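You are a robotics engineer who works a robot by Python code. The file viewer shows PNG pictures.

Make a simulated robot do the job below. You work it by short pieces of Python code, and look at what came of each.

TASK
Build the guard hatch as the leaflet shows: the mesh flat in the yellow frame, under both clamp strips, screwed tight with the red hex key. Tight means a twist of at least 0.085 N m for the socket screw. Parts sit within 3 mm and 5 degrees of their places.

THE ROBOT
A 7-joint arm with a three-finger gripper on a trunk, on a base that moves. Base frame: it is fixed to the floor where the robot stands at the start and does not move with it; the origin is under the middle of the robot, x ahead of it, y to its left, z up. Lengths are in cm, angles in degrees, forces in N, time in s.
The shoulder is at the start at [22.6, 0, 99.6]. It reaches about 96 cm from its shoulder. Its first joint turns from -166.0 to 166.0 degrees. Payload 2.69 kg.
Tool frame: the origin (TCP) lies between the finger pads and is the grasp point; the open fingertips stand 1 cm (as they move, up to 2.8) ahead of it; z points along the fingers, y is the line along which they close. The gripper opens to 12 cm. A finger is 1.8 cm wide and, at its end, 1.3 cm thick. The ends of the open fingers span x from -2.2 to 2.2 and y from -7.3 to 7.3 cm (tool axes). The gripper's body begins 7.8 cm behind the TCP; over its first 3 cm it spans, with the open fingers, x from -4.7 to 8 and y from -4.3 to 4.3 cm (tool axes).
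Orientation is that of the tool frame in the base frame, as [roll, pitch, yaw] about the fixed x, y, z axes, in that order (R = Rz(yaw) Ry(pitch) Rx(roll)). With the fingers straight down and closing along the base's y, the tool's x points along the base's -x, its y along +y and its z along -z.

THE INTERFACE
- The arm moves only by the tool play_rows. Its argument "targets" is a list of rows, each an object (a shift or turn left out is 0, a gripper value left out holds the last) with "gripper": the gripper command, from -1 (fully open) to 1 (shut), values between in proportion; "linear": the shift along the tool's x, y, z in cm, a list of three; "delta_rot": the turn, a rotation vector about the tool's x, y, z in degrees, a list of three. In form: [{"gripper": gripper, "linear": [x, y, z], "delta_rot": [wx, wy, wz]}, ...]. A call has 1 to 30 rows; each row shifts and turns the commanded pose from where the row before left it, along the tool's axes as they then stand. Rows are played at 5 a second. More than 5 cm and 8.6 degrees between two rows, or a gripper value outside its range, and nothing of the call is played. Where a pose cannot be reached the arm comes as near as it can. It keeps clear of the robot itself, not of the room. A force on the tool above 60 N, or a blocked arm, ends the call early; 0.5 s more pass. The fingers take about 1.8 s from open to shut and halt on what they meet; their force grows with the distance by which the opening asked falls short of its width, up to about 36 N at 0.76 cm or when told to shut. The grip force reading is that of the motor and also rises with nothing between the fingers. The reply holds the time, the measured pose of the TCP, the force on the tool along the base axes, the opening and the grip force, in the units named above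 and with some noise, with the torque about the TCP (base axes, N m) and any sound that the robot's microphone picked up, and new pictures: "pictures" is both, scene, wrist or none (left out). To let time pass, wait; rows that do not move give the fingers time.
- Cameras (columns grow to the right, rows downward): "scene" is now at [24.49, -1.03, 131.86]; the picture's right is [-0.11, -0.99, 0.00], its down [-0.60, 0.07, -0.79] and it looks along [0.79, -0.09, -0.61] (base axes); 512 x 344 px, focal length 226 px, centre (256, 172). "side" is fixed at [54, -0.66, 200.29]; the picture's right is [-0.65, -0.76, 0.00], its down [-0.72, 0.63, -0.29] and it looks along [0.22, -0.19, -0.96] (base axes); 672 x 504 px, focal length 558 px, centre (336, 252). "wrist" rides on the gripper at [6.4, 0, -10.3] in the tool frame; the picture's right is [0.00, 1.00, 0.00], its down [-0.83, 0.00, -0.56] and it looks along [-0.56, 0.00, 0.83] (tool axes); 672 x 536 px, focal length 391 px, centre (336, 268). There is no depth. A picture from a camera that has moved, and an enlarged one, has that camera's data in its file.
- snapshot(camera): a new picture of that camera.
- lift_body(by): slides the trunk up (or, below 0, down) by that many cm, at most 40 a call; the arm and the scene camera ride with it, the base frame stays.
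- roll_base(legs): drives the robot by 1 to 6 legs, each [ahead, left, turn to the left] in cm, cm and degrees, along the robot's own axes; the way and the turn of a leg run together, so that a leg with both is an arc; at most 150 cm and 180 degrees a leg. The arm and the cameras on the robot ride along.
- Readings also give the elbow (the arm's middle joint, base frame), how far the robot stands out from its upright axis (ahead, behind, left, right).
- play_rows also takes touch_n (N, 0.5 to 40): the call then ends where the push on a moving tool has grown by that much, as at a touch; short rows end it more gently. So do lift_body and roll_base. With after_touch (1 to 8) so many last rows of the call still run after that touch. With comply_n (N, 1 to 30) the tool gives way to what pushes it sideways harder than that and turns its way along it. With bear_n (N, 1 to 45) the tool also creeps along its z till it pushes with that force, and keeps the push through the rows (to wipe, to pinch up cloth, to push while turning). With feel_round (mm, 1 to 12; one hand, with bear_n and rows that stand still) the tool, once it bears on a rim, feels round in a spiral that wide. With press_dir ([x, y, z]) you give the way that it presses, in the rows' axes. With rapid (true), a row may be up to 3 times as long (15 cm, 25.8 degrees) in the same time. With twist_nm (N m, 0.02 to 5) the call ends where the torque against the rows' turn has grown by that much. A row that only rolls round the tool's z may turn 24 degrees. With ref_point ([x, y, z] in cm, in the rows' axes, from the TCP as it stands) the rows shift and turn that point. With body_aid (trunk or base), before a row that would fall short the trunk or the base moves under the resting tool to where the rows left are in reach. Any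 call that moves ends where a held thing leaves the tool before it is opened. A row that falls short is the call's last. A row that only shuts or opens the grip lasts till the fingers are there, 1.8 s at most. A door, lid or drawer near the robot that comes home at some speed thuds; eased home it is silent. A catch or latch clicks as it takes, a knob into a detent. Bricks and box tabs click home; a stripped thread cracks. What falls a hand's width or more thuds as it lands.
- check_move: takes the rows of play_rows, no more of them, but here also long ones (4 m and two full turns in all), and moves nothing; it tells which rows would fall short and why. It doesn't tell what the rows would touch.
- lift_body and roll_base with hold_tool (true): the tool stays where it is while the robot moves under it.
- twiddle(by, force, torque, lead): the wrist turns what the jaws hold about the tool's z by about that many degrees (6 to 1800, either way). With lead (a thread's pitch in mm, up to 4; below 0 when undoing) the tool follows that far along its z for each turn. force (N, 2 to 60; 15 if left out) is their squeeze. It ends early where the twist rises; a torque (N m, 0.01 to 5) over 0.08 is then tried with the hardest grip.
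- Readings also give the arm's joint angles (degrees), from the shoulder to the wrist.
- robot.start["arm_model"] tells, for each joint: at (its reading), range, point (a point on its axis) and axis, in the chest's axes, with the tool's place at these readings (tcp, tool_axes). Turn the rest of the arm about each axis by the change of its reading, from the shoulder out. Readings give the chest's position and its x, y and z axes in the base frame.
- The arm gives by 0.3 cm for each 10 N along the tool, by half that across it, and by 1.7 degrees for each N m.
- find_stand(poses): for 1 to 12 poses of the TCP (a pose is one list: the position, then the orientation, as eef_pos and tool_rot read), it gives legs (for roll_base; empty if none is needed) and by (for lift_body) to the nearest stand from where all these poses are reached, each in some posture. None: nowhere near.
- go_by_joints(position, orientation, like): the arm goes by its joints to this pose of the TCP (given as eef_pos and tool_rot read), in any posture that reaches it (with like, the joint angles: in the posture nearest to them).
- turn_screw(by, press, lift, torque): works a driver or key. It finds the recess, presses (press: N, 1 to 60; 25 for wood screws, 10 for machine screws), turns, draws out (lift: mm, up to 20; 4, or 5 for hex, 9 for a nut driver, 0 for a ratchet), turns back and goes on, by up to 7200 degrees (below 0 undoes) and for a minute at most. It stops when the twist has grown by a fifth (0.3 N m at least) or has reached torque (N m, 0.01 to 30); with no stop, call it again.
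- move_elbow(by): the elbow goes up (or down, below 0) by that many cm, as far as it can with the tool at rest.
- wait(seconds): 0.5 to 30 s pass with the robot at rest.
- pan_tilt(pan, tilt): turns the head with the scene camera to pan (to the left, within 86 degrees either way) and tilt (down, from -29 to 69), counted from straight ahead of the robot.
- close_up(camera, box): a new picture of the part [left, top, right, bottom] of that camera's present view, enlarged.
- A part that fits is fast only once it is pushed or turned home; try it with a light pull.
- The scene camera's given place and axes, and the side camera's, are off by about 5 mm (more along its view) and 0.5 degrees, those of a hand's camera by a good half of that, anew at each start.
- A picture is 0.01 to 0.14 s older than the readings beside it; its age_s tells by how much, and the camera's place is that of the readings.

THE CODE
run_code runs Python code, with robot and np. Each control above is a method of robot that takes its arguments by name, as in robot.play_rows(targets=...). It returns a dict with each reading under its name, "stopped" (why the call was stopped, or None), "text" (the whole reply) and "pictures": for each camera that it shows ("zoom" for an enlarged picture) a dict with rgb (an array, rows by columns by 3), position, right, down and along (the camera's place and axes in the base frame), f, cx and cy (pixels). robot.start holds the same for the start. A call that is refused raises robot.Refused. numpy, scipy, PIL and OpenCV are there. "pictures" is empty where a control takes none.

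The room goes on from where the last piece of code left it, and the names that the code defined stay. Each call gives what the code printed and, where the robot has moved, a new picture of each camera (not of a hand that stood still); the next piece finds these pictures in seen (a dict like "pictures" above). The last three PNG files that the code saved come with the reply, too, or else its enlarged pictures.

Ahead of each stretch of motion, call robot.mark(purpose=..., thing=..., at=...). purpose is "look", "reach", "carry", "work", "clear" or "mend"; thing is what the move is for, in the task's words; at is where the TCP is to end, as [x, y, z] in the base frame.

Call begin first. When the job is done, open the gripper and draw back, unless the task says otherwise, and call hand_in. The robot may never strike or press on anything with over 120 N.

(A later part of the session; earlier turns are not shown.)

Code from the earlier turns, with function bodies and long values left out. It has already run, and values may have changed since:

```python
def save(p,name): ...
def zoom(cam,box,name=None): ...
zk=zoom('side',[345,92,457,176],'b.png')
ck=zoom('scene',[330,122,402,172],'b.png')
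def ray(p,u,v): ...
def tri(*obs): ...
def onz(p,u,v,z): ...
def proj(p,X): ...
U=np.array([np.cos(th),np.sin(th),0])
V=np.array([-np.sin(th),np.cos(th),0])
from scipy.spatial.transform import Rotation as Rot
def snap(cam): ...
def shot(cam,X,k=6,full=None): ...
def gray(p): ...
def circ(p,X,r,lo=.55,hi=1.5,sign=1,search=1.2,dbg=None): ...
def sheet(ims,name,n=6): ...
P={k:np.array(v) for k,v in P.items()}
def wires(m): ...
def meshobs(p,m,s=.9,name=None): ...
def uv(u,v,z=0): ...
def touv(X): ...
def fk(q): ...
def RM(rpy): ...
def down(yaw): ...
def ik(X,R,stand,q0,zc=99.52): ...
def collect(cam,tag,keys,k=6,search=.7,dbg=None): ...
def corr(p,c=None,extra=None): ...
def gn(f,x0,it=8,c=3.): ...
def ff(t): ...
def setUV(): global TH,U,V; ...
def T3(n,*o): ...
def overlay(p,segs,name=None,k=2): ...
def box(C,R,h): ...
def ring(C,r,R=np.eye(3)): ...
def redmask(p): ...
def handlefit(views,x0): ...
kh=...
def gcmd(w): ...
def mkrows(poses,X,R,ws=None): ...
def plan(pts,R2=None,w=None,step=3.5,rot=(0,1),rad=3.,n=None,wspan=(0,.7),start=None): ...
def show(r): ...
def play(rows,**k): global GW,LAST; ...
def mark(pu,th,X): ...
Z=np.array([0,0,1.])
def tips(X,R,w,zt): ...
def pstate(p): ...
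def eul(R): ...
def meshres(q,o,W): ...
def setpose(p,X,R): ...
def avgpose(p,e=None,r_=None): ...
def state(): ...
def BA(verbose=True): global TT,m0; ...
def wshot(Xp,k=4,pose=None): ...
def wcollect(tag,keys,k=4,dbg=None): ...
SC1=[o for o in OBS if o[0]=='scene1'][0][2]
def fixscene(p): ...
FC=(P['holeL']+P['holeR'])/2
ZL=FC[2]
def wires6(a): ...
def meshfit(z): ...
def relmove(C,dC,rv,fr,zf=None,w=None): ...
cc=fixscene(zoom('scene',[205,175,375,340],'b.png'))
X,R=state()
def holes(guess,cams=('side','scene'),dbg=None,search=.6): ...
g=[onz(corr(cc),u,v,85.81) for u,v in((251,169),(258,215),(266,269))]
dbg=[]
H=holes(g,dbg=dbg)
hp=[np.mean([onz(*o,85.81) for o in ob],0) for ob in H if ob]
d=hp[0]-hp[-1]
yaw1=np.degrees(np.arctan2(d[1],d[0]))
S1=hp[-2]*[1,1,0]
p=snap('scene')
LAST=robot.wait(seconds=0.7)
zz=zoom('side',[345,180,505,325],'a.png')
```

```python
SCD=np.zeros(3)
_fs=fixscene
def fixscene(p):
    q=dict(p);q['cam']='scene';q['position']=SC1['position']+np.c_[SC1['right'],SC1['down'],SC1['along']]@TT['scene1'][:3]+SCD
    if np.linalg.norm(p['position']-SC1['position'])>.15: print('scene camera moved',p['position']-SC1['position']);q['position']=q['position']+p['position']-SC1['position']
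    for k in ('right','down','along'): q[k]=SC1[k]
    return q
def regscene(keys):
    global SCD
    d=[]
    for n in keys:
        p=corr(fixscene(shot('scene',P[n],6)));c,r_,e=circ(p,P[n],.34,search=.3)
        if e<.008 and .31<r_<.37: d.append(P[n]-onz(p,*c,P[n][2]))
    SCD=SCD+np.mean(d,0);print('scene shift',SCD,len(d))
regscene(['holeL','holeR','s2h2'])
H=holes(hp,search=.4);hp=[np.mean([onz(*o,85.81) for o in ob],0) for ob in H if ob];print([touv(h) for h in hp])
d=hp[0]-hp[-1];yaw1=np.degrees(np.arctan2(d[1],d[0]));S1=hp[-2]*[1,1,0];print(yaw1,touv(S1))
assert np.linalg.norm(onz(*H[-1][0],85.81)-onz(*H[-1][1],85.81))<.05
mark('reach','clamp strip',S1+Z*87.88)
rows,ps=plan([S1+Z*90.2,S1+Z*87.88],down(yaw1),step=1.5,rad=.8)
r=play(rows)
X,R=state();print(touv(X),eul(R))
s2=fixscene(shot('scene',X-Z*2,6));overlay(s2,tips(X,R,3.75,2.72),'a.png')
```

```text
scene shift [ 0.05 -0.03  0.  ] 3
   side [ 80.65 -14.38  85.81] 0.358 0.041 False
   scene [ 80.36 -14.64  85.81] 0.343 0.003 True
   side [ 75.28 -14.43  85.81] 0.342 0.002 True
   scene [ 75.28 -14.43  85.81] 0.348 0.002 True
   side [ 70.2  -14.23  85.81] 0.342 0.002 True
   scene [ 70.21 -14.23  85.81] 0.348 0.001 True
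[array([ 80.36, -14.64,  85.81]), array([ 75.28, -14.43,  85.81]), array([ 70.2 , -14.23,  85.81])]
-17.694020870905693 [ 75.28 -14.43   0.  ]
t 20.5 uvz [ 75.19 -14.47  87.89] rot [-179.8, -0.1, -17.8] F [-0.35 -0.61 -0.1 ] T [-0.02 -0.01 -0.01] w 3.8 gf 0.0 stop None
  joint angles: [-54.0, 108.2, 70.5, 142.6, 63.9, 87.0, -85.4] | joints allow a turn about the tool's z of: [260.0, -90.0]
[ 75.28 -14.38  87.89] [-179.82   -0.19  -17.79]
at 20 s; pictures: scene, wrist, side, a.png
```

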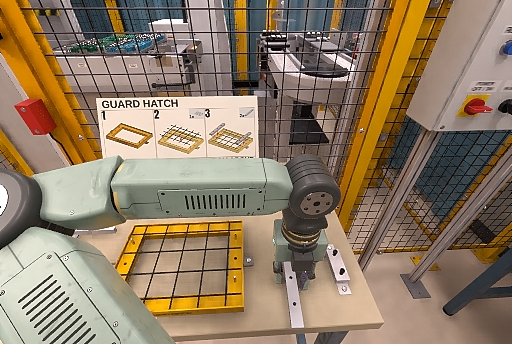

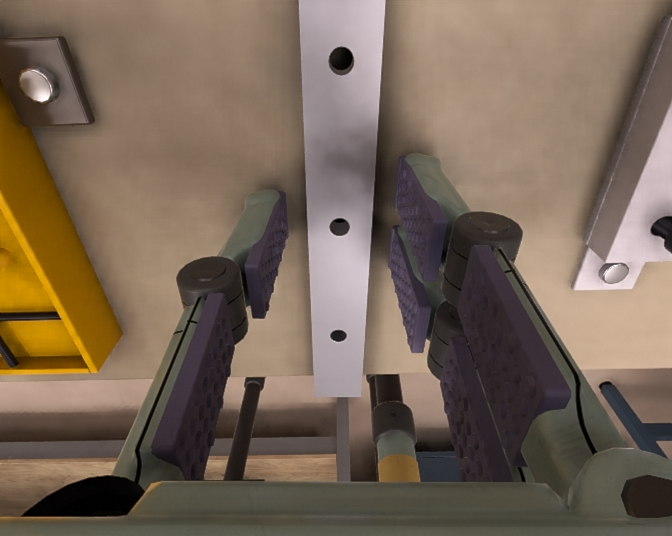

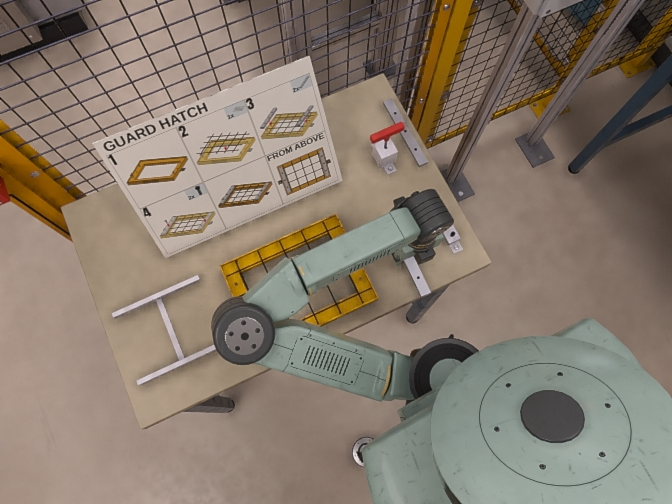

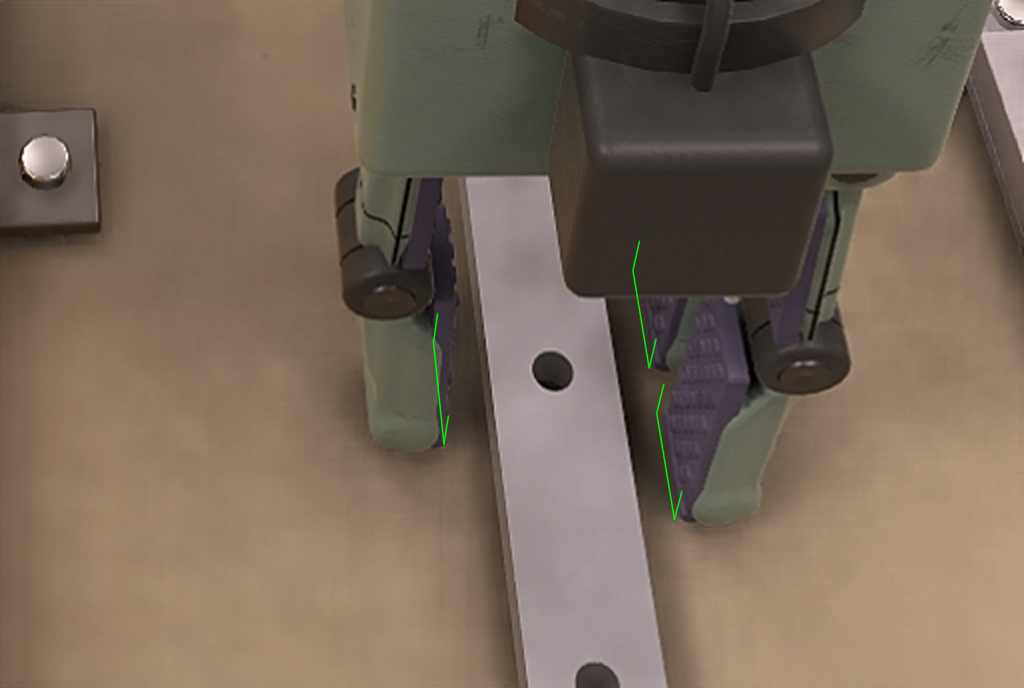

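```python
I3=np.eye(3);O3=np.zeros(3)
RD=down(0)
def inhand(xc=0.,zt=2.07,dbg=None):
    """strip's hole line in tool frame from wrist camera (tool put at origin, pointing down)"""
    ob=[]
    for i in (1,0,-1):
        G=RD@np.array([xc+5.08*i,0,zt]);p=corr(wshot(G,4,(O3,RD)));c,r_,e=circ(p,G,.34,search=.35,dbg=dbg)
        print('   inhand',i,RD.T@onz(p,*c,G[2]),round(r_,3),round(e,3))
        if e<.008 and .31<r_<.37: ob.append((i,p,c))
    def pts(a): return {i:np.array([a[0],a[1],a[2]])+5.08*i*RM([0,a[3],a[4]])[:,0] for i in (1,0,-1)}
    s=gn(lambda a:np.r_[np.concatenate([(proj(p,RD@pts(a)[i])-c)/.3 for i,p,c in ob]),(a[2]-zt)/.3,a[3]/2],[xc,0,zt,0,0]);print('  in tool',s.x);return s.x,ob
ih,_=inhand()
r=play([{'gripper':1}])
ih,_=inhand()
assert 1.8<r['gripper_width']<2.4
X,R=state();HR=P['holeR']*[1,1,0];HL=P['holeL']*[1,1,0]
R2=down(TH)@RM([0,0,-ih[4]]);G=HR-R2@np.array([ih[0],ih[1],0])
mark('carry','clamp strip',G+Z*89.8)
rows,ps=plan([X*[1,1,0]+Z*93.2,G+Z*93.2,G+Z*91.55],R2,step=2,rad=2)
r=play(rows)
ih,ob=inhand()
zoom('scene',[195,200,285,320],'a.png')
```

```text
inhand 1 [ 5.03 -0.03  2.07] 0.352 0.001
   inhand 0 [-0.07 -0.02  2.07] 0.352 0.001
   inhand -1 [-5.18 -0.01  2.07] 0.35 0.001
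  in tool [-0.05 -0.02  2.04 -0.2  -0.11]
t 21.4 uvz [ 75.2  -14.47  87.89] rot [-179.8, -0.1, -17.8] F [ 0.26 -0.55  0.1 ] T [ 0.   -0.01  0.  ] w 2.19 gf 35.6 stop None
  mean force: [-0.3, 0.05, -0.01] | joint angles: [-54.0, 108.2, 70.5, 142.6, 64.0, 87.0, -85.3] | joints allow a turn about the tool's z of: [260.0, -90.0]
   inhand 1 [ 5.02 -0.02  2.07] 0.352 0.002
   inhand 0 [-0.08 -0.01  2.07] 0.352 0.002
   inhand -1 [-5.19  0.    2.07] 0.35 0.001
  in tool [-0.06 -0.01  2.04 -0.2  -0.09]
t 24.3 uvz [79.91 -2.9  91.47] rot [-179.9, 0.0, -15.4] F [ 0.62 -0.76 -1.  ] T [0.   0.02 0.01] w 2.19 gf 36.1 stop None
  joint angles: [-72.5, 103.9, 66.3, 134.7, 63.4, 96.2, -63.4] | joints allow a turn about the tool's z of: [240.0, -60.0]
   inhand 1 [ 5.02 -0.01  2.07] 0.354 0.002
   inhand 0 [-0.07 -0.01  2.07] 0.354 0.001
   inhand -1 [-5.19 -0.    2.07] 0.351 0.001
  in tool [-0.06 -0.01  2.04 -0.26 -0.08]
at 24 s; pictures: scene, wrist, side, a.png
```

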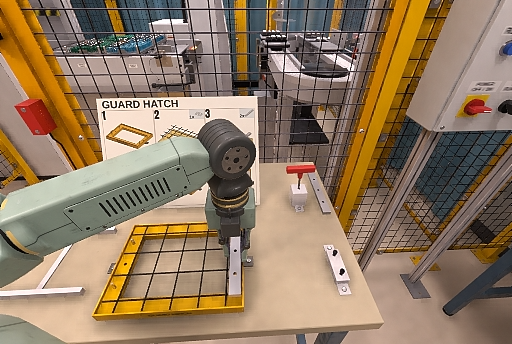

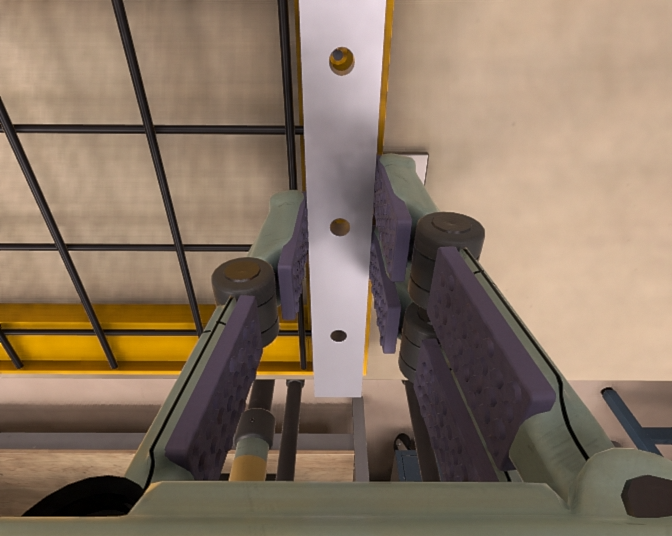

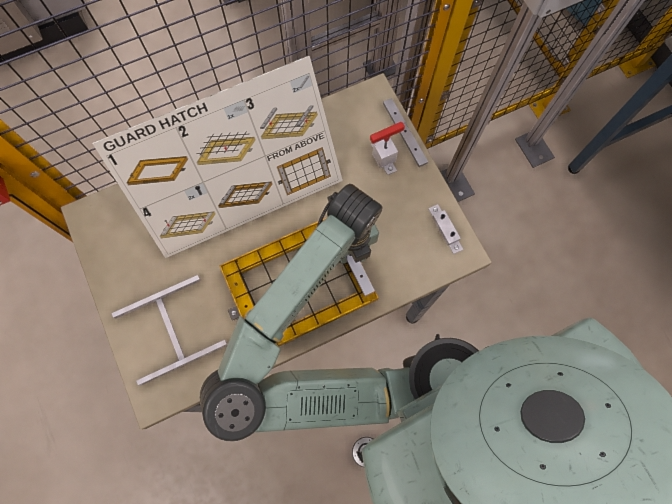

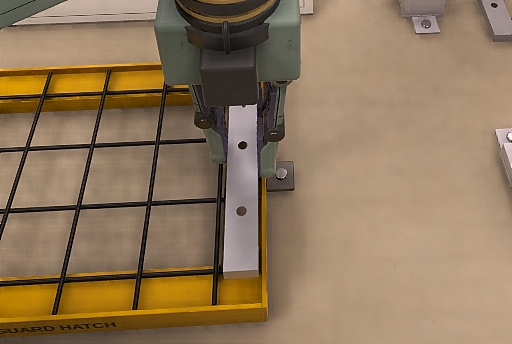

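```python
regscene(['holeL','s2h2'])
MA=meshfit(86.56)
def meshflat():
    ps=fixscene(zoom('scene',[85,210,255,324]));pd=zoom('side',[205,205,395,360]);pd['cam']='side';mm=[FC[0],FC[1],ZL+.15,TH+90,5.08,.3]
    ob=[(corr(p),meshobs(corr(p),mm,s=.7)) for p in(ps,pd)]
    s=gn(lambda a:np.concatenate([meshres(q,o,wires([a[0],a[1],ZL+.15,a[2],5.08,.3])) for q,o in ob if o])/.005,[FC[0],FC[1],TH+90]);print('mesh off',touv([s.x[0],s.x[1],0])-touv(FC),s.x[2]-TH-90,np.median(np.abs(s.fun))*.005);return [s.x[0],s.x[1],ZL+.15,s.x[2],5.08,.3]
FC=(P['holeL']+P['holeR'])/2;ZL=FC[2];FC[2]=0
MM=meshflat()
def pnp(name=None,pts=()):
    X,R=state();p=snap('wrist');o=meshobs(corr(setpose(p,X,R)),MM,s=.55,name=name)
    def pose(a): return X+a[:3],Rot.from_rotvec(np.radians(a[3:])).as_matrix()@R
    s=gn(lambda a:np.r_[meshres(corr(setpose(p,*pose(a))),o,wires(MM))/.005,a[:3]/.06,a[3:]/.1],np.zeros(6));print('pnp',len(o),touv(s.x[:3]),s.x[3:],np.median(np.abs(s.fun))*.005);return pose(s.x)
X,R=pnp('a.png');print(touv(X),eul(R))
def stripw(X,R,a): return [X+R@(a[:3]+5.08*i*RM([0,a[3],a[4]])[:,0]) for i in (1,0,-1)]
hw=stripw(X,R,ih);print([touv(h)-touv(HR+U*5.08*i) for h,i in zip(hw,(1,0,-1))])
H=holes(hw[1:],search=.3)
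for ob,i in zip(H,(0,-1)):
    if len(ob)==2: print('tri',touv(tri(*ob)[0])-touv(HR+U*5.08*i))
p=wshot(hw[0],6,(X,R));overlay(p,[ring(HR+U*5.08+Z*(ZL+1.68),.15),ring(hw[0],.34),ring(hw[0]-Z,.34)],'b.png')
```

```text
scene shift [ 0.07 -0.03  0.  ] 2
mesh [79.91  8.99 86.58  0.01  0.05  0.07] frame [79.97  9.02 86.41] 0.005323834174241426
mesh off [-0.05 -0.04  0.  ] 0.06892431950301159 0.006089719239998459
pnp 24 [ 0.08 -0.13 -0.05] [-0.09  0.04  0.01] 0.0018086182863317202
[80.02 -2.98 91.46] [179.93  -0.02 -15.36]
[array([-0.02, -0.1 , 89.39]), array([-0.02, -0.11, 89.41]), array([-0.02, -0.12, 89.44])]
   side [79.83 -2.88 89.41] 0.212 0.012 False
   scene [79.99 -2.98 89.41] 0.348 0.002 True
   side [74.87 -3.   89.44] 0.345 0.002 True
   scene [74.9  -2.99 89.44] 0.349 0.002 True
tri [-0.04 -0.12 89.5 ]
at 24 s; pictures: a.png, b.png
```

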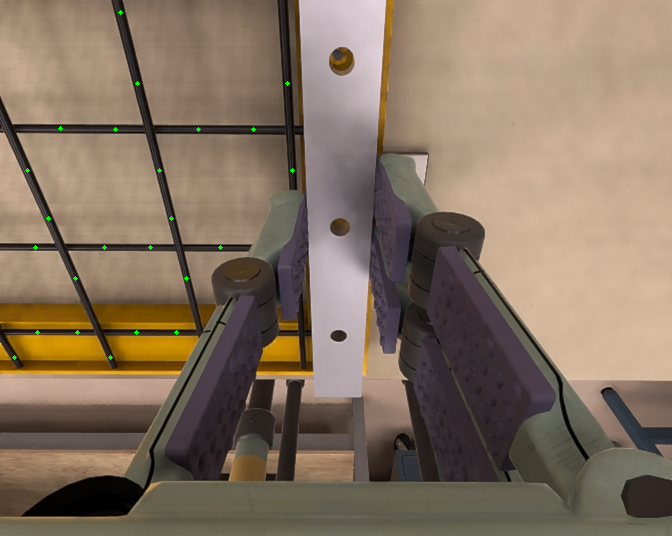

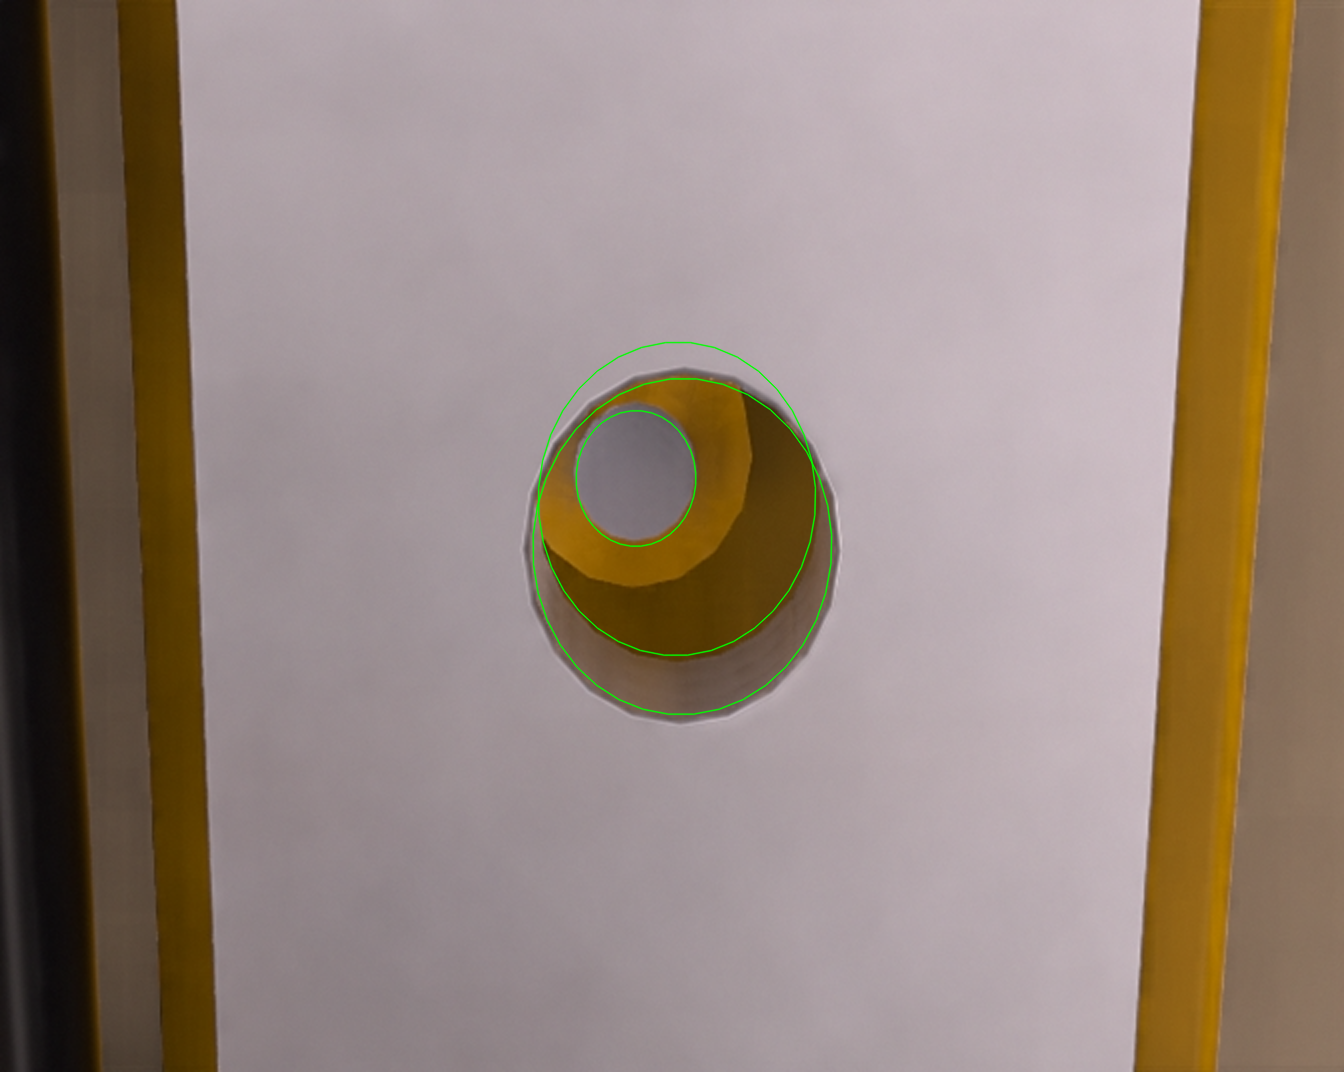

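```python
C=hw[1];rows=relmove(C,HR+U*.01+Z*(ZL+1.3)-C,-V*.2,[1,1,1,1,1,1],[.08,.22,.42,.66,.87,1])
r=play(rows,touch_n=5)
ih,ob=inhand();X,R=pnp();hw=stripw(X,R,ih);print([touv(h)-touv(HR+U*5.08*i) for h,i in zip(hw,(1,0,-1))])
save(wshot(hw[0],6,(X,R)),'b.png');zoom('scene',[195,220,285,320],'a.png')
```

```text
t 26.1 uvz [80.1  -2.89 90.18] rot [180.0, -0.1, -15.4] F [-1.11 -0.1   0.6 ] T [-0.01  0.02  0.03] w 2.19 gf 36.1 stop stopped in row 6: the force on the tool changed by as much as was asked; the commanded pose now lies on the row's line, as far along as the tool got
  joint angles: [-72.7, 103.0, 68.4, 135.8, 65.4, 95.0, -63.4] | joints allow a turn about the tool's z of: [240.0, -60.0] | stopped in row 6: the force on the tool changed by as much as was asked; the commanded pose now lies on the row's line, as far along as the tool got
   inhand 1 [ 5.02 -0.01  2.07] 0.349 0.001
   inhand 0 [-0.08 -0.01  2.07] 0.352 0.002
   inhand -1 [-5.19 -0.    2.07] 0.35 0.001
  in tool [-0.06 -0.01  2.04 -0.24 -0.06]
pnp 19 [-0.01 -0.12 -0.11] [-0.04  0.09  0.03] 0.0015813385293146354
[array([ 0.04, -0.02, 87.97]), array([ 0.04, -0.03, 87.99]), array([ 0.04, -0.04, 88.  ])]
at 26 s; pictures: scene, wrist, side, b.png, a.png
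```

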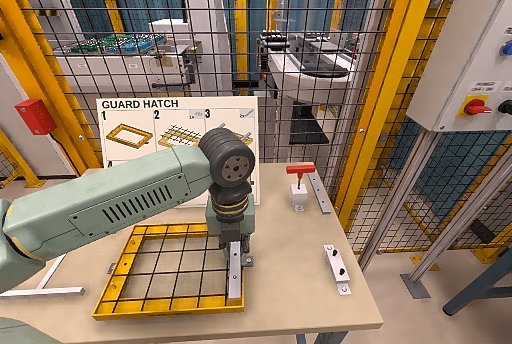

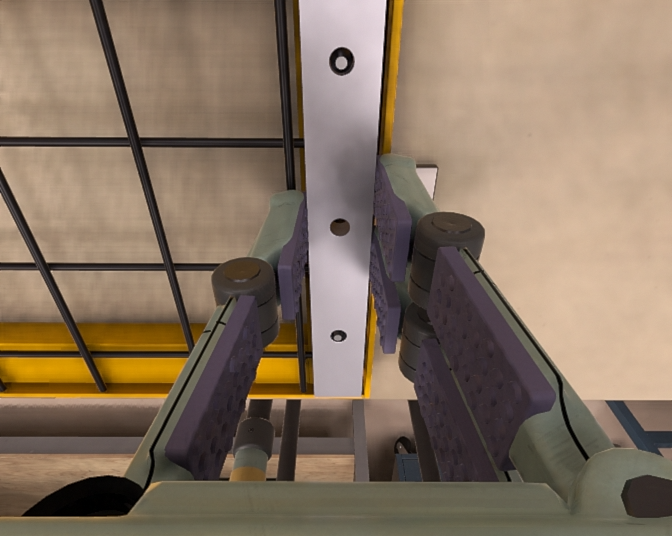

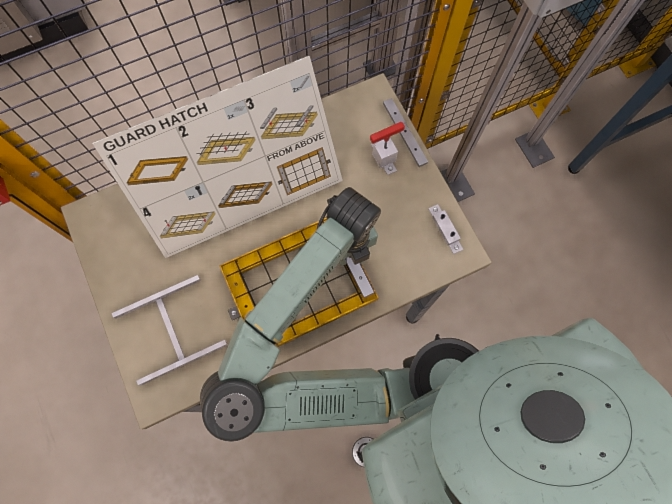

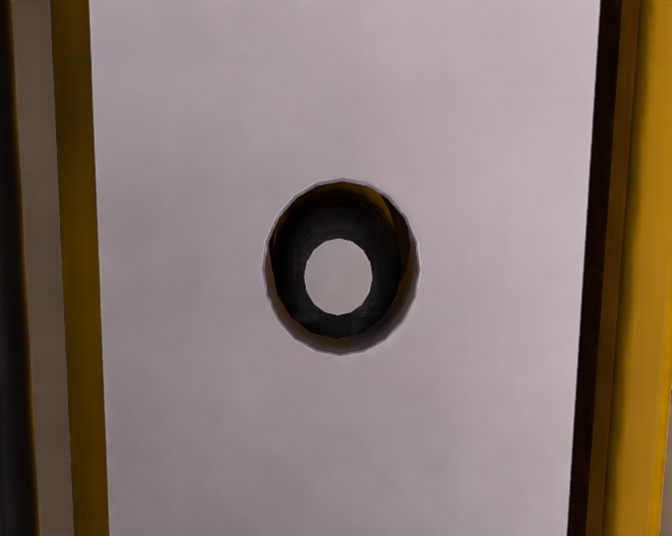

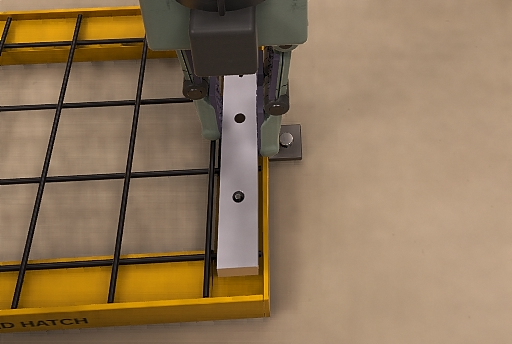

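```python
C=hw[1];rows=relmove(C,HR+Z*(ZL+1.3)-C,O3,[1,1,1],[.34,.67,1])
r=play(rows+[{},{}],touch_n=8)
ih,ob=inhand();X,R=pnp();hw=stripw(X,R,ih);print([touv(h)-touv(HR+U*5.08*i) for h,i in zip(hw,(1,0,-1))])
save(shot('scene',hw[1]-U*2,6),'a.png')
```

```text
t 27.3 uvz [80.09 -2.89 90.18] rot [179.7, -0.2, -15.3] F [ 3.06 -0.19  5.3 ] T [-0.09  0.07 -0.02] w 2.19 gf 35.4 stop None
  mean force: [2.85, -0.94, 5.42] | joint angles: [-72.8, 102.9, 68.3, 135.8, 65.5, 94.9, -63.4] | joints allow a turn about the tool's z of: [240.0, -70.0]
   inhand 1 [ 5.02 -0.01  2.07] 0.35 0.001
   inhand 0 [-0.08 -0.01  2.07] 0.352 0.002
   inhand -1 [-5.19 -0.    2.07] 0.35 0.001
  in tool [-0.06 -0.01  2.04 -0.24 -0.05]
pnp 22 [-0.   -0.06 -0.08] [0.02 0.13 0.06] 0.0020411427212225774
[array([ 0.04, -0.01, 87.96]), array([ 0.04, -0.02, 87.98]), array([ 0.04, -0.04, 87.99])]
at 27 s; pictures: scene, wrist, side, a.png
```

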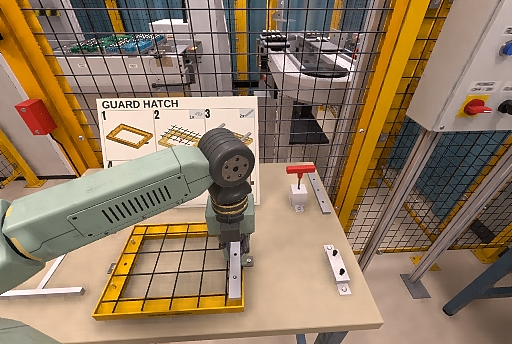

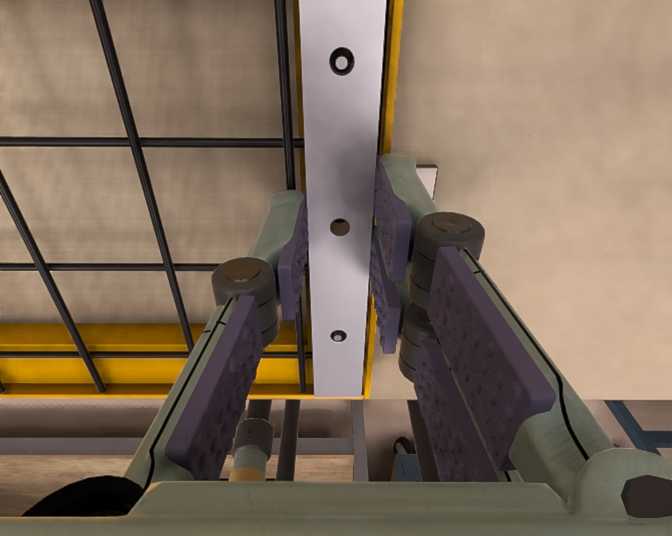

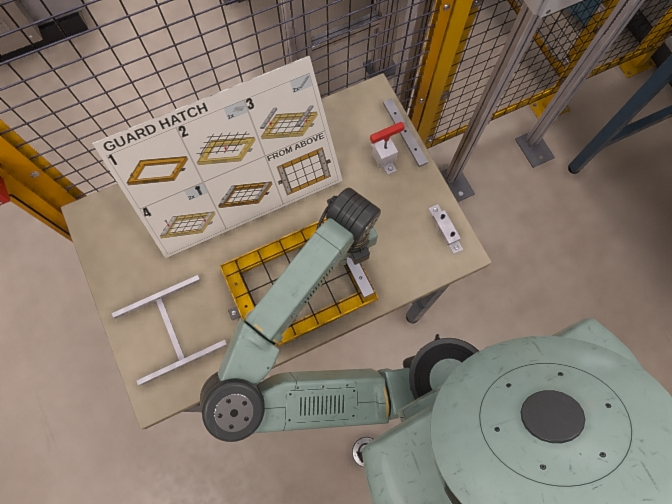

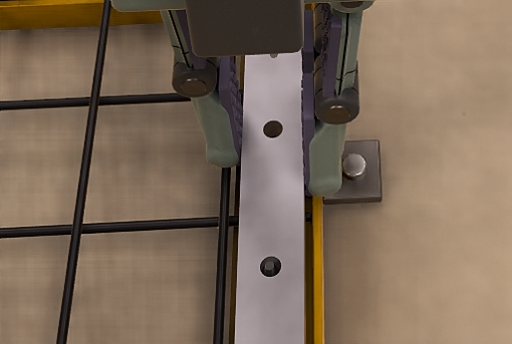

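```python
mark('clear','clamp strip',X+Z*3)
r=play([{'linear':[0,0,-.35],'gripper':gcmd(3.4)},{'linear':[0,0,-.15]},{'linear':[0,0,-.3]}][0:0]+[{'linear':[0,0,-.3]},{'gripper':gcmd(3.4)}])
X,R=pnp();regscene(['holeL','s2h2'])
H=holes([HR+U*5.08*i+Z*(ZL+1.3) for i in (0,)],search=.3)
p=corr(wshot(HR+Z*87.7,4,(X,R)));c,r_,e=circ(p,HR+Z*87.7,.34,search=.3);print('centre hole',touv(tri((p,*c),*H[0])[0])-touv(HR),r_,e)
H2=holes([P['s2h0'],P['s2h1'],P['s2h2']],search=.3)
```

```text
t 28.2 uvz [79.91 -2.86 90.23] rot [179.7, -0.3, -15.3] F [-0.87 -0.24  0.6 ] T [ 0.03 -0.02  0.02] w 3.35 gf 0.1 stop None
  joint angles: [-73.1, 102.9, 68.0, 135.9, 65.3, 95.0, -63.3] | joints allow a turn about the tool's z of: [240.0, -60.0]
pnp 21 [ 0.06 -0.11 -0.11] [0.04 0.19 0.02] 0.0018846663828835375
scene shift [ 0.06 -0.05  0.  ] 2
   side [80.02 -2.88 87.7 ] 0.359 0.016 False
   scene [80.03 -2.86 87.7 ] 0.349 0.001 True
centre hole [ 0.04  0.01 87.72] 0.35142033350505064 0.001544343633508194
   side [107.06 -27.62  85.81] 0.341 0.002 True
   scene [107.04 -27.6   85.81] 0.34 0.003 True
   side [101.98 -27.63  85.81] 0.341 0.002 True
   scene [101.96 -27.61  85.81] 0.341 0.003 True
   side [ 96.9  -27.64  85.81] 0.342 0.003 True
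   scene [ 96.89 -27.62  85.81] 0.34 0.005 True
at 28 s; pictures: scene, wrist, side, 296_zoom.png, 298_zoom.png, 300_zoom.png
```

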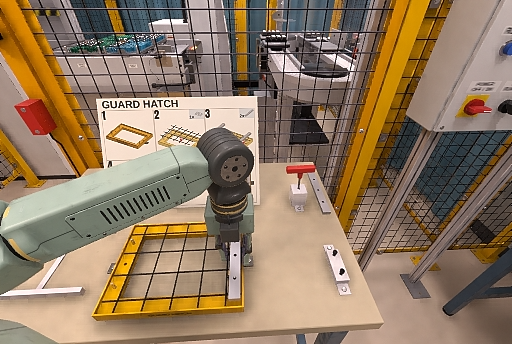

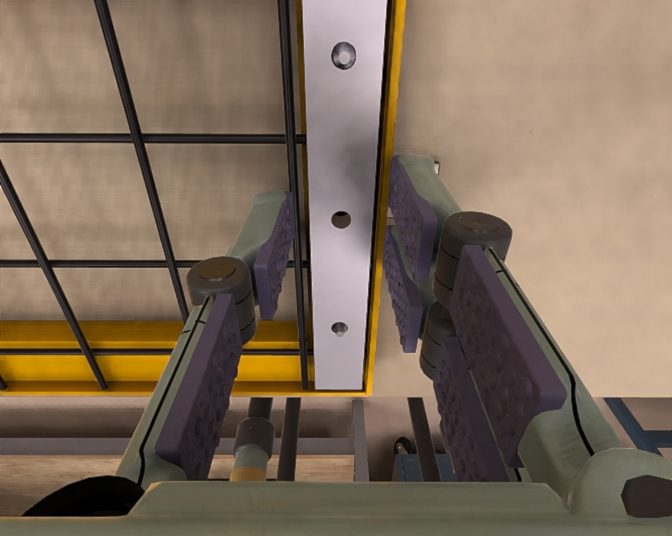

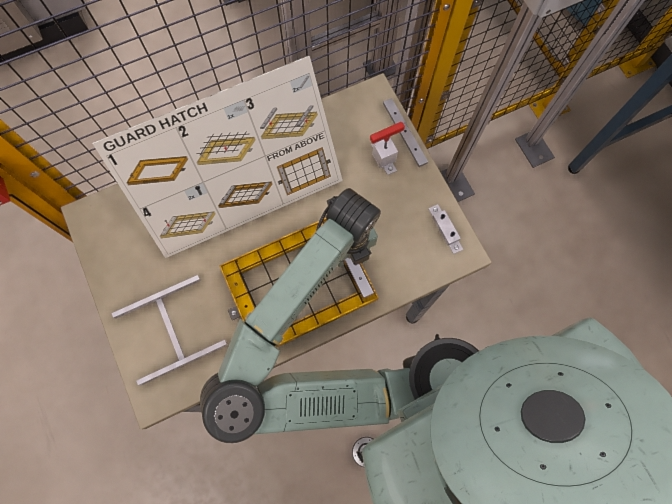

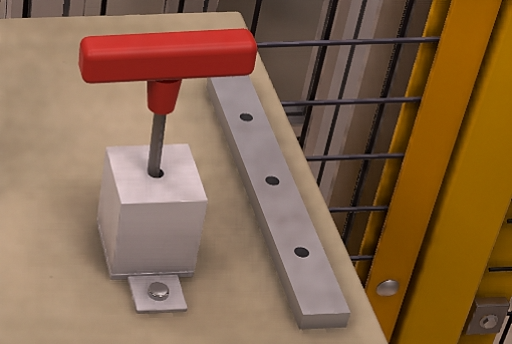

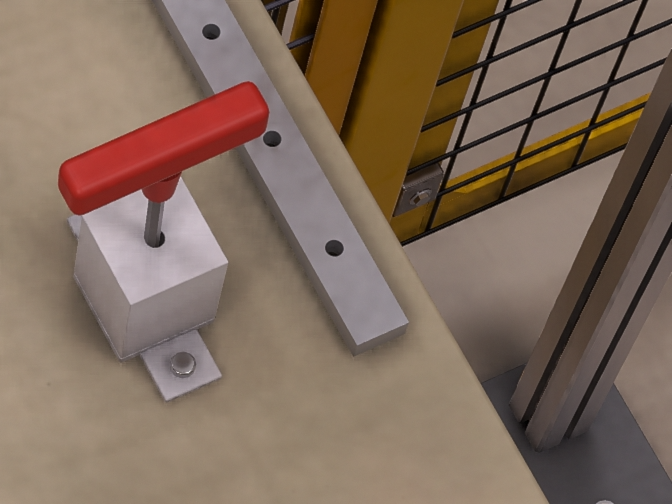

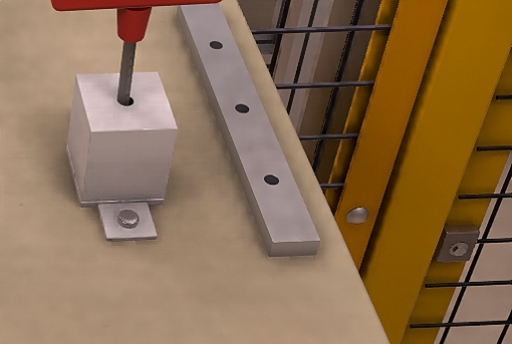

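```python
a3=fixscene(shot('scene',[89.5,-46,93],6))
kh=handlefit([(a3,np.arange(135,405,10)),(ck,np.arange(140,405,10)),(zk,np.arange(95,395,10))],kh)
S2=P['s2h1']*[1,1,0]+U*3.0;X,R=state()
rows,ps=plan([X*[1,1,0]+Z*94,uv(92.5,-17,103),S2+Z*103,S2+Z*91.0],down(TH),w=3.7,step=3.2,rad=2.5)
print(len(rows),robot.check_move(targets=rows)['text'])
def clearance(ps,boxes,C,h):
    g=np.array([C+U*a*h[0]+V*b*h[1]+Z*c*h[2] for a in(-1,0,1) for b in np.linspace(-1,1,17) for c in(-1,0,1)]);out=[]
    for (Xa,Ra),(Xb,Rb) in zip(ps,ps[1:]):
        m=9e9
        for t in np.linspace(0,1,6):
            q=(g-(Xa+(Xb-Xa)*t))@Rb
            for lo,hi in boxes: m=min(m,np.linalg.norm(np.maximum(0,np.maximum(np.array(lo)-q,q-np.array(hi))),axis=1).min())
        out.append(m)
    return np.array(out)
HB=[((-2.4,-4.3,-7.8),(2.4,4.3,2.9)),((-4.9,-4.4,-14),(8.5,4.4,-7.8))]
cl=clearance(ps,HB,uv(*kh[:3]),kh[4:7]);print(cl)
assert cl.min()>.6
mark('reach','clamp strip',S2+Z*87.95)
r=play(rows)
X,R=state();print(touv(X),eul(R))
save(shot('scene',uv(100,-24,95),5),'a.png')
ih,ob=inhand(-3,5.15)
```

```text
[ 98.63 -20.22  96.49   0.51   0.72   3.79   0.92   0.33] 0.6595759504282606
21 every row is in reach
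[13.41 13.43 12.23 10.74  9.85  8.69  6.75  5.1   3.73  2.73  2.65  2.68  2.68  2.64  2.85  3.14  3.22  2.93  1.89  1.56]
t 32.8 uvz [105.04 -27.7   90.63] rot [-179.8, 0.3, -15.3] F [ 0.76  0.62 -0.4 ] T [0.04 0.03 0.01] w 3.64 gf 0.0 stop None
  joint angles: [-13.0, 106.7, 89.3, 74.0, 73.9, 95.6, -58.7] | joints allow a turn about the tool's z of: [230.0, -120.0]
[105.07 -27.67  90.64] [-179.81    0.25  -15.28]
   inhand 1 [ 1.96 -0.11  5.15] 0.358 0.002
   inhand 0 [-3.2  -0.11  5.15] 0.356 0.001
   inhand -1 [-8.35 -0.12  5.15] 0.353 0.002
  in tool [-3.04 -0.11  4.89  0.24  0.06]
at 33 s; pictures: scene, wrist, side, a.png
```

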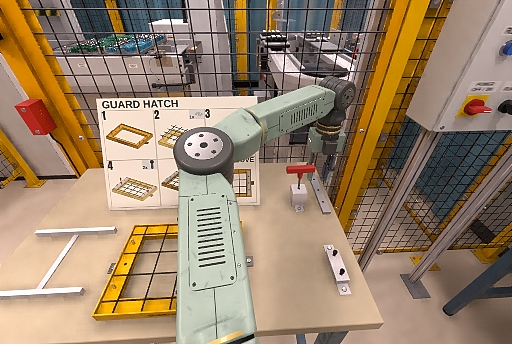

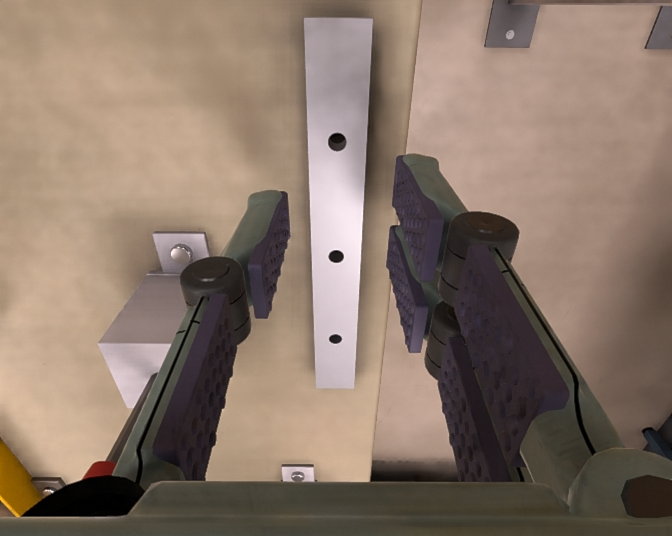

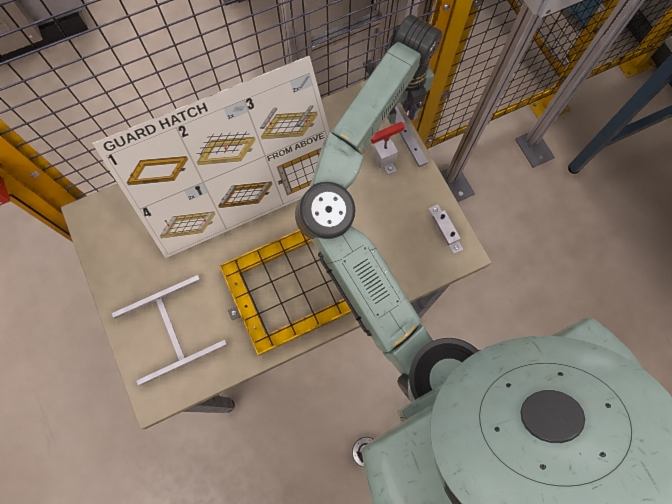

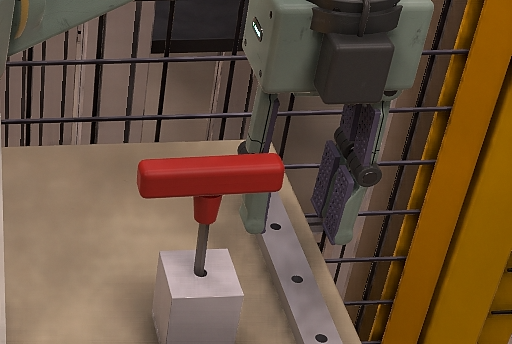

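```python
hw=stripw(X,R,ih);G=hw[1]+U*3.0+Z*2.07
rows=relmove(X,G-X,-V*.24-U*.15-Z*.06,[.6,1,1,1],[.2,.55,.85,1])
r=play(rows,touch_n=5)
ih,ob=inhand(-3,2.07)
if not r['stopped'] and abs(ih[1])<.25 and abs(ih[2]-2.07)<.15 and len(ob)==3:
    r=play([{'gripper':1}]);ih,ob=inhand(-3,2.07)
save(shot('scene',uv(100,-24,93),5),'a.png')
```

```text
t 34.4 uvz [105.03 -27.65  88.08] rot [-179.8, 0.3, -15.3] F [-0.43 -0.33  0.3 ] T [-0.01  0.01 -0.03] w 3.64 gf 0.1 stop None
  joint angles: [-13.7, 104.8, 90.6, 76.0, 75.3, 93.2, -59.5] | joints allow a turn about the tool's z of: [230.0, -120.0]
   inhand 1 [ 2.11 -0.01  2.07] 0.351 0.002
   inhand 0 [-2.93 -0.01  2.07] 0.348 0.002
   inhand -1 [-7.96 -0.02  2.07] 0.344 0.002
  in tool [-2.99 -0.01  2.15  0.25  0.07]
t 35.4 uvz [105.03 -27.65  88.04] rot [-179.8, -0.3, -15.2] F [-0.38 -0.52  0.5 ] T [-0.02 -0.01  0.02] w 2.19 gf 35.8 stop None
  mean force: [-0.03, -0.09, 0.08] | joint angles: [-13.9, 104.9, 90.6, 76.6, 75.6, 92.8, -59.9] | joints allow a turn about the tool's z of: [230.0, -120.0]
   inhand 1 [ 2.11 -0.    2.07] 0.352 0.002
   inhand 0 [-2.97 -0.01  2.07] 0.351 0.001
   inhand -1 [-8.07 -0.02  2.07] 0.349 0.001
  in tool [-2.98 -0.01  2.08 -0.24  0.09]
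at 35 s; pictures: scene, wrist, side, a.png
```

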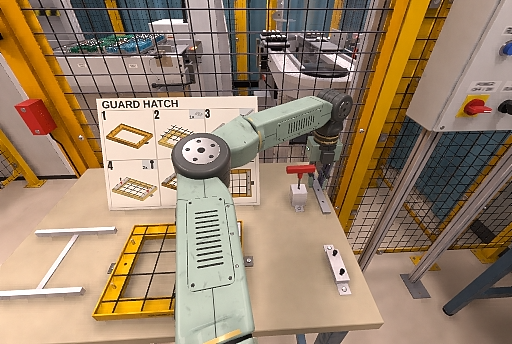

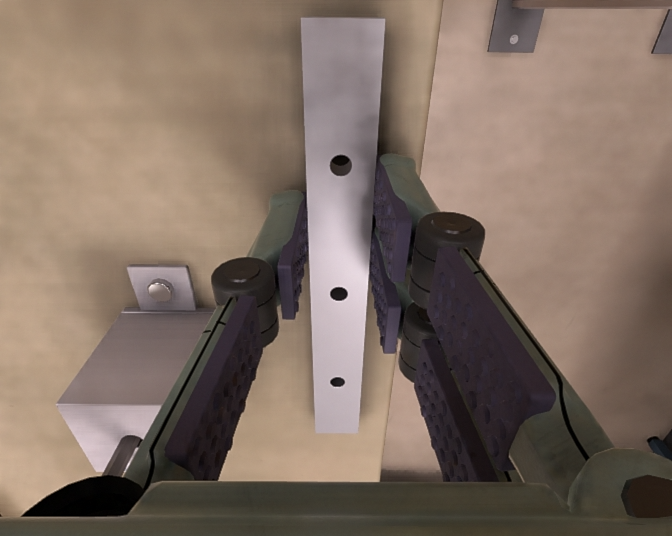

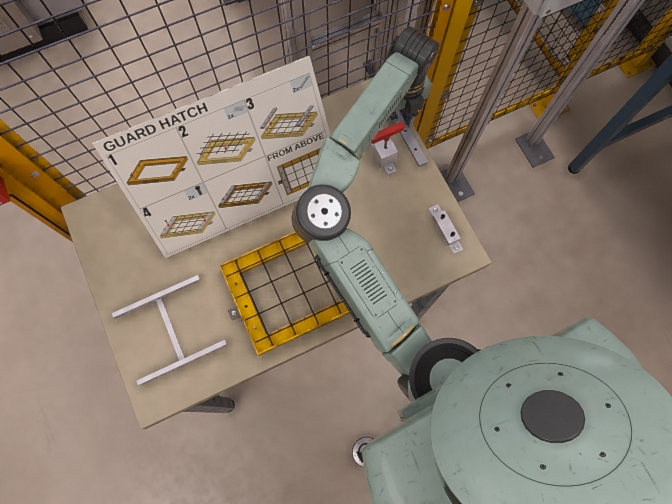

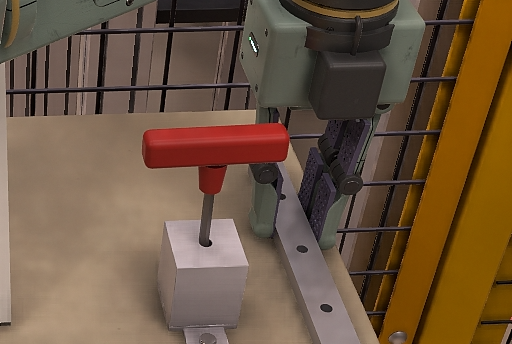

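```python
X,R=state();R2=down(TH)@RM([0,ih[3],ih[4]]).T;G=HL+Z*(ZL+3.1)-R2@ih[:3]
rows,ps=plan([X*[1,1,0]+Z*103.5,uv(92,-20,103.5),G+Z*3.0,G],R2,step=3.0,rad=2.5)
SB=HB+[((-12.1,-1.1,2),(6.1,1.1,3.2))];ps=[(X,R)]+ps
cl=clearance(ps,SB,uv(*kh[:3]),kh[4:7]);print(cl)
cl2=np.min([clearance(ps,SB,uv(97.6+t*14.6,11.5,84.8+t*27),[.2,21.3,.2]) for t in np.linspace(0,1,15)],0);print(cl2)
t_=robot.check_move(targets=rows)['text'];print(len(rows),t_)
assert cl.min()>.5 and cl2.min()>3 and 'every row' in t_
mark('carry','clamp strip',G-Z*1.5)
r=play(rows)
ih,ob=inhand(-3,2.07)
regscene(['s2h2'][0:0]) if False else None
X,R=pnp('a.png');print(touv(X),eul(R));hw=stripw(X,R,ih);print([touv(h)-touv(HL+U*5.08*i) for h,i in zip(hw,(1,0,-1))])
H=holes(hw[1:],search=.3)
save(shot('scene',hw[1],4),'b.png')
```

```text
[ 0.67  0.67  0.68  0.85  2.3   2.65  2.47  2.35  2.72  2.83  2.88  2.89  2.66  2.2   2.05  2.61  5.04  7.51  9.84 12.43 15.15 17.93 20.44 22.93 25.54 28.21
 30.64 32.61 33.71 33.67 33.65]
[13.39 13.39 13.39 13.39 13.38 13.38 13.38 13.06 11.72 10.67 10.29 10.28 10.39  8.89  7.79  7.47  7.51  7.8   8.05  8.29  8.61  8.81  9.08  9.36  9.58  9.89
 10.09 10.    9.42  9.11  9.01]
Traceback (most recent call last):
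  File "code37", line 7, in <module>
    t_=robot.check_move(targets=rows)['text'];print(len(rows),t_)
       ~~~~~~~~~~~~~~~~^^^^^^^^^^^^^^
Refused: the rows must be a list of 1 to 30 entries
at 35 s; pictures: none, as the robot has not moved
```

```python
rows,ps=plan([X*[1,1,0]+Z*103.5,uv(92,-20,103.5),G+Z*3.0,G],R2,n=29,rad=2.5)
t_=robot.check_move(targets=rows)['text'];print(len(rows),t_)
assert 'every row' in t_
mark('carry','clamp strip',G-Z*1.5)
r=play(rows)
ih,ob=inhand(-3,2.07)
X,R=pnp('a.png');print(touv(X),eul(R));hw=stripw(X,R,ih);print([touv(h)-touv(HL+U*5.08*i) for h,i in zip(hw,(1,0,-1))])
H=holes(hw[1:],search=.3)
save(shot('scene',hw[1],4),'b.png')
```

```text
29 every row is in reach
t 41.6 uvz [83.19 20.84 91.55] rot [-179.8, 0.1, -15.3] F [-0.74 -0.31 -2.2 ] T [ 0.01 -0.02 -0.02] w 2.19 gf 36.0 stop None
  joint angles: [-94.0, 104.4, 75.2, 113.4, 70.9, 97.6, -19.4] | joints allow a turn about the tool's z of: [190.0, -60.0]
   inhand 1 [ 2.12 -0.01  2.07] 0.352 0.003
   inhand 0 [-2.97 -0.01  2.07] 0.351 0.001
   inhand -1 [-8.07 -0.02  2.07] 0.349 0.001
  in tool [-2.97 -0.01  2.06 -0.2   0.09]
pnp 28 [-0.01  0.05 -0.05] [0.   0.16 0.05] 0.001978427701636143
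[83.19 20.96 91.53] [-179.88    0.25  -15.26]
[array([ 0.23,  0.04, 89.44]), array([ 0.23,  0.04, 89.48]), array([ 0.23,  0.03, 89.52])]
   side [80.22 20.97 89.48] 0.345 0.002 True
   scene [80.22 20.97 89.48] 0.344 0.003 True
   side [75.13 20.97 89.52] 0.344 0.002 True
   scene [75.14 20.96 89.52] 0.347 0.002 True
at 42 s; pictures: scene, wrist, side, a.png, b.png
```

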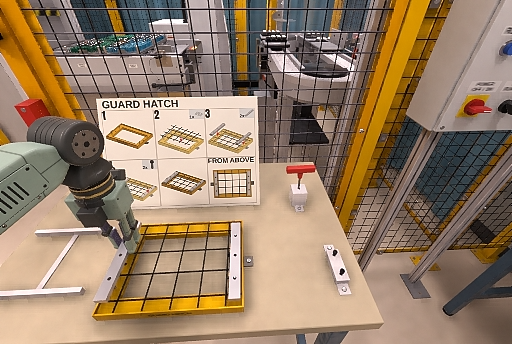

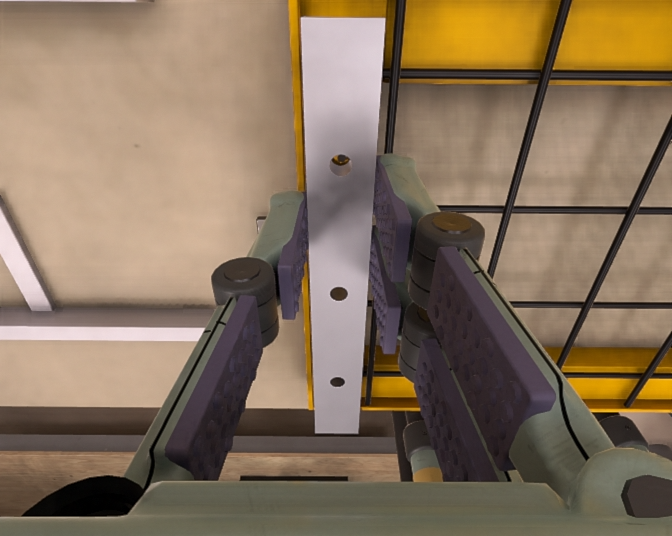

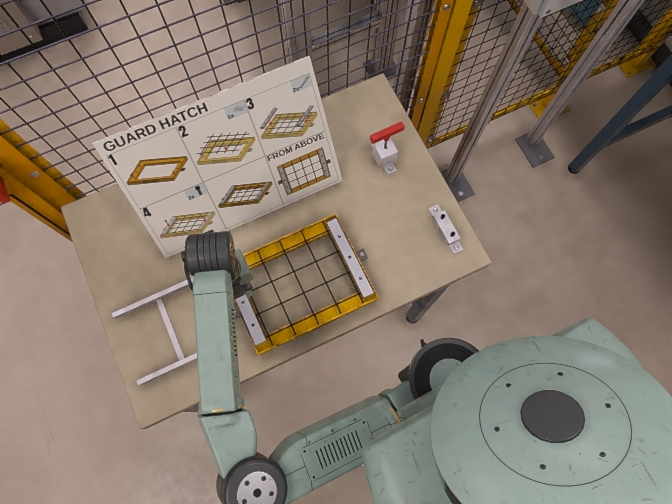

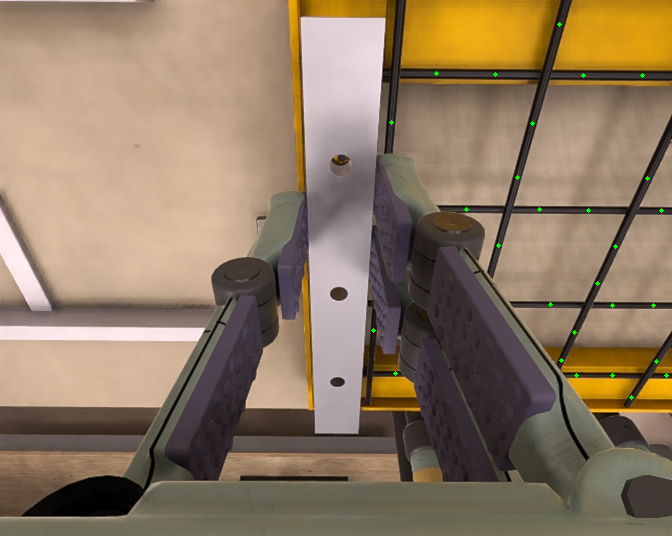

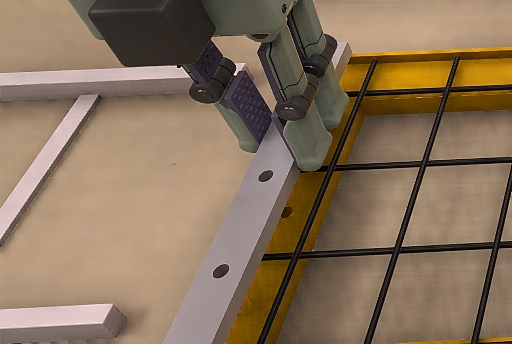

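```python
C=hw[1];rows=relmove(C,HL+Z*88.02-C,-V*.35,[.8,1,1,1,1,1],[.05,.18,.38,.62,.85,1])
r=play(rows,touch_n=5)
ih,ob=inhand(-3,2.07);X,R=pnp();hw=stripw(X,R,ih);print([touv(h)-touv(HL+U*5.08*i) for h,i in zip(hw,(1,0,-1))])
a1=fixscene(shot('scene',uv(77.4,-24.9,87),6));a2=shot('side',uv(77.4,-24.9,87),6)
save(a1,'a.png');save(a2,'b.png');save(shot('scene',hw[1],4),'c.png')
```

```text
t 43.2 uvz [82.99 20.85 90.22] rot [-179.9, -0.4, -15.3] F [-0.27  0.24 -1.  ] T [-0.01 -0.04  0.02] w 2.19 gf 35.8 stop None
  joint angles: [-94.9, 103.2, 76.2, 115.2, 72.3, 96.2, -19.8] | joints allow a turn about the tool's z of: [190.0, -70.0]
   inhand 1 [ 2.12 -0.    2.07] 0.348 0.001
   inhand 0 [-2.97 -0.01  2.07] 0.35 0.001
   inhand -1 [-8.07 -0.02  2.07] 0.348 0.001
  in tool [-2.97 -0.01  2.07 -0.24  0.09]
pnp 21 [-0.08 -0.02 -0.09] [0.02 0.13 0.02] 0.0009340493452150156
[array([-0.04, -0.04, 88.08]), array([-0.04, -0.05, 88.07]), array([-0.04, -0.05, 88.07])]
at 43 s; pictures: scene, wrist, side, a.png, b.png, c.png
```

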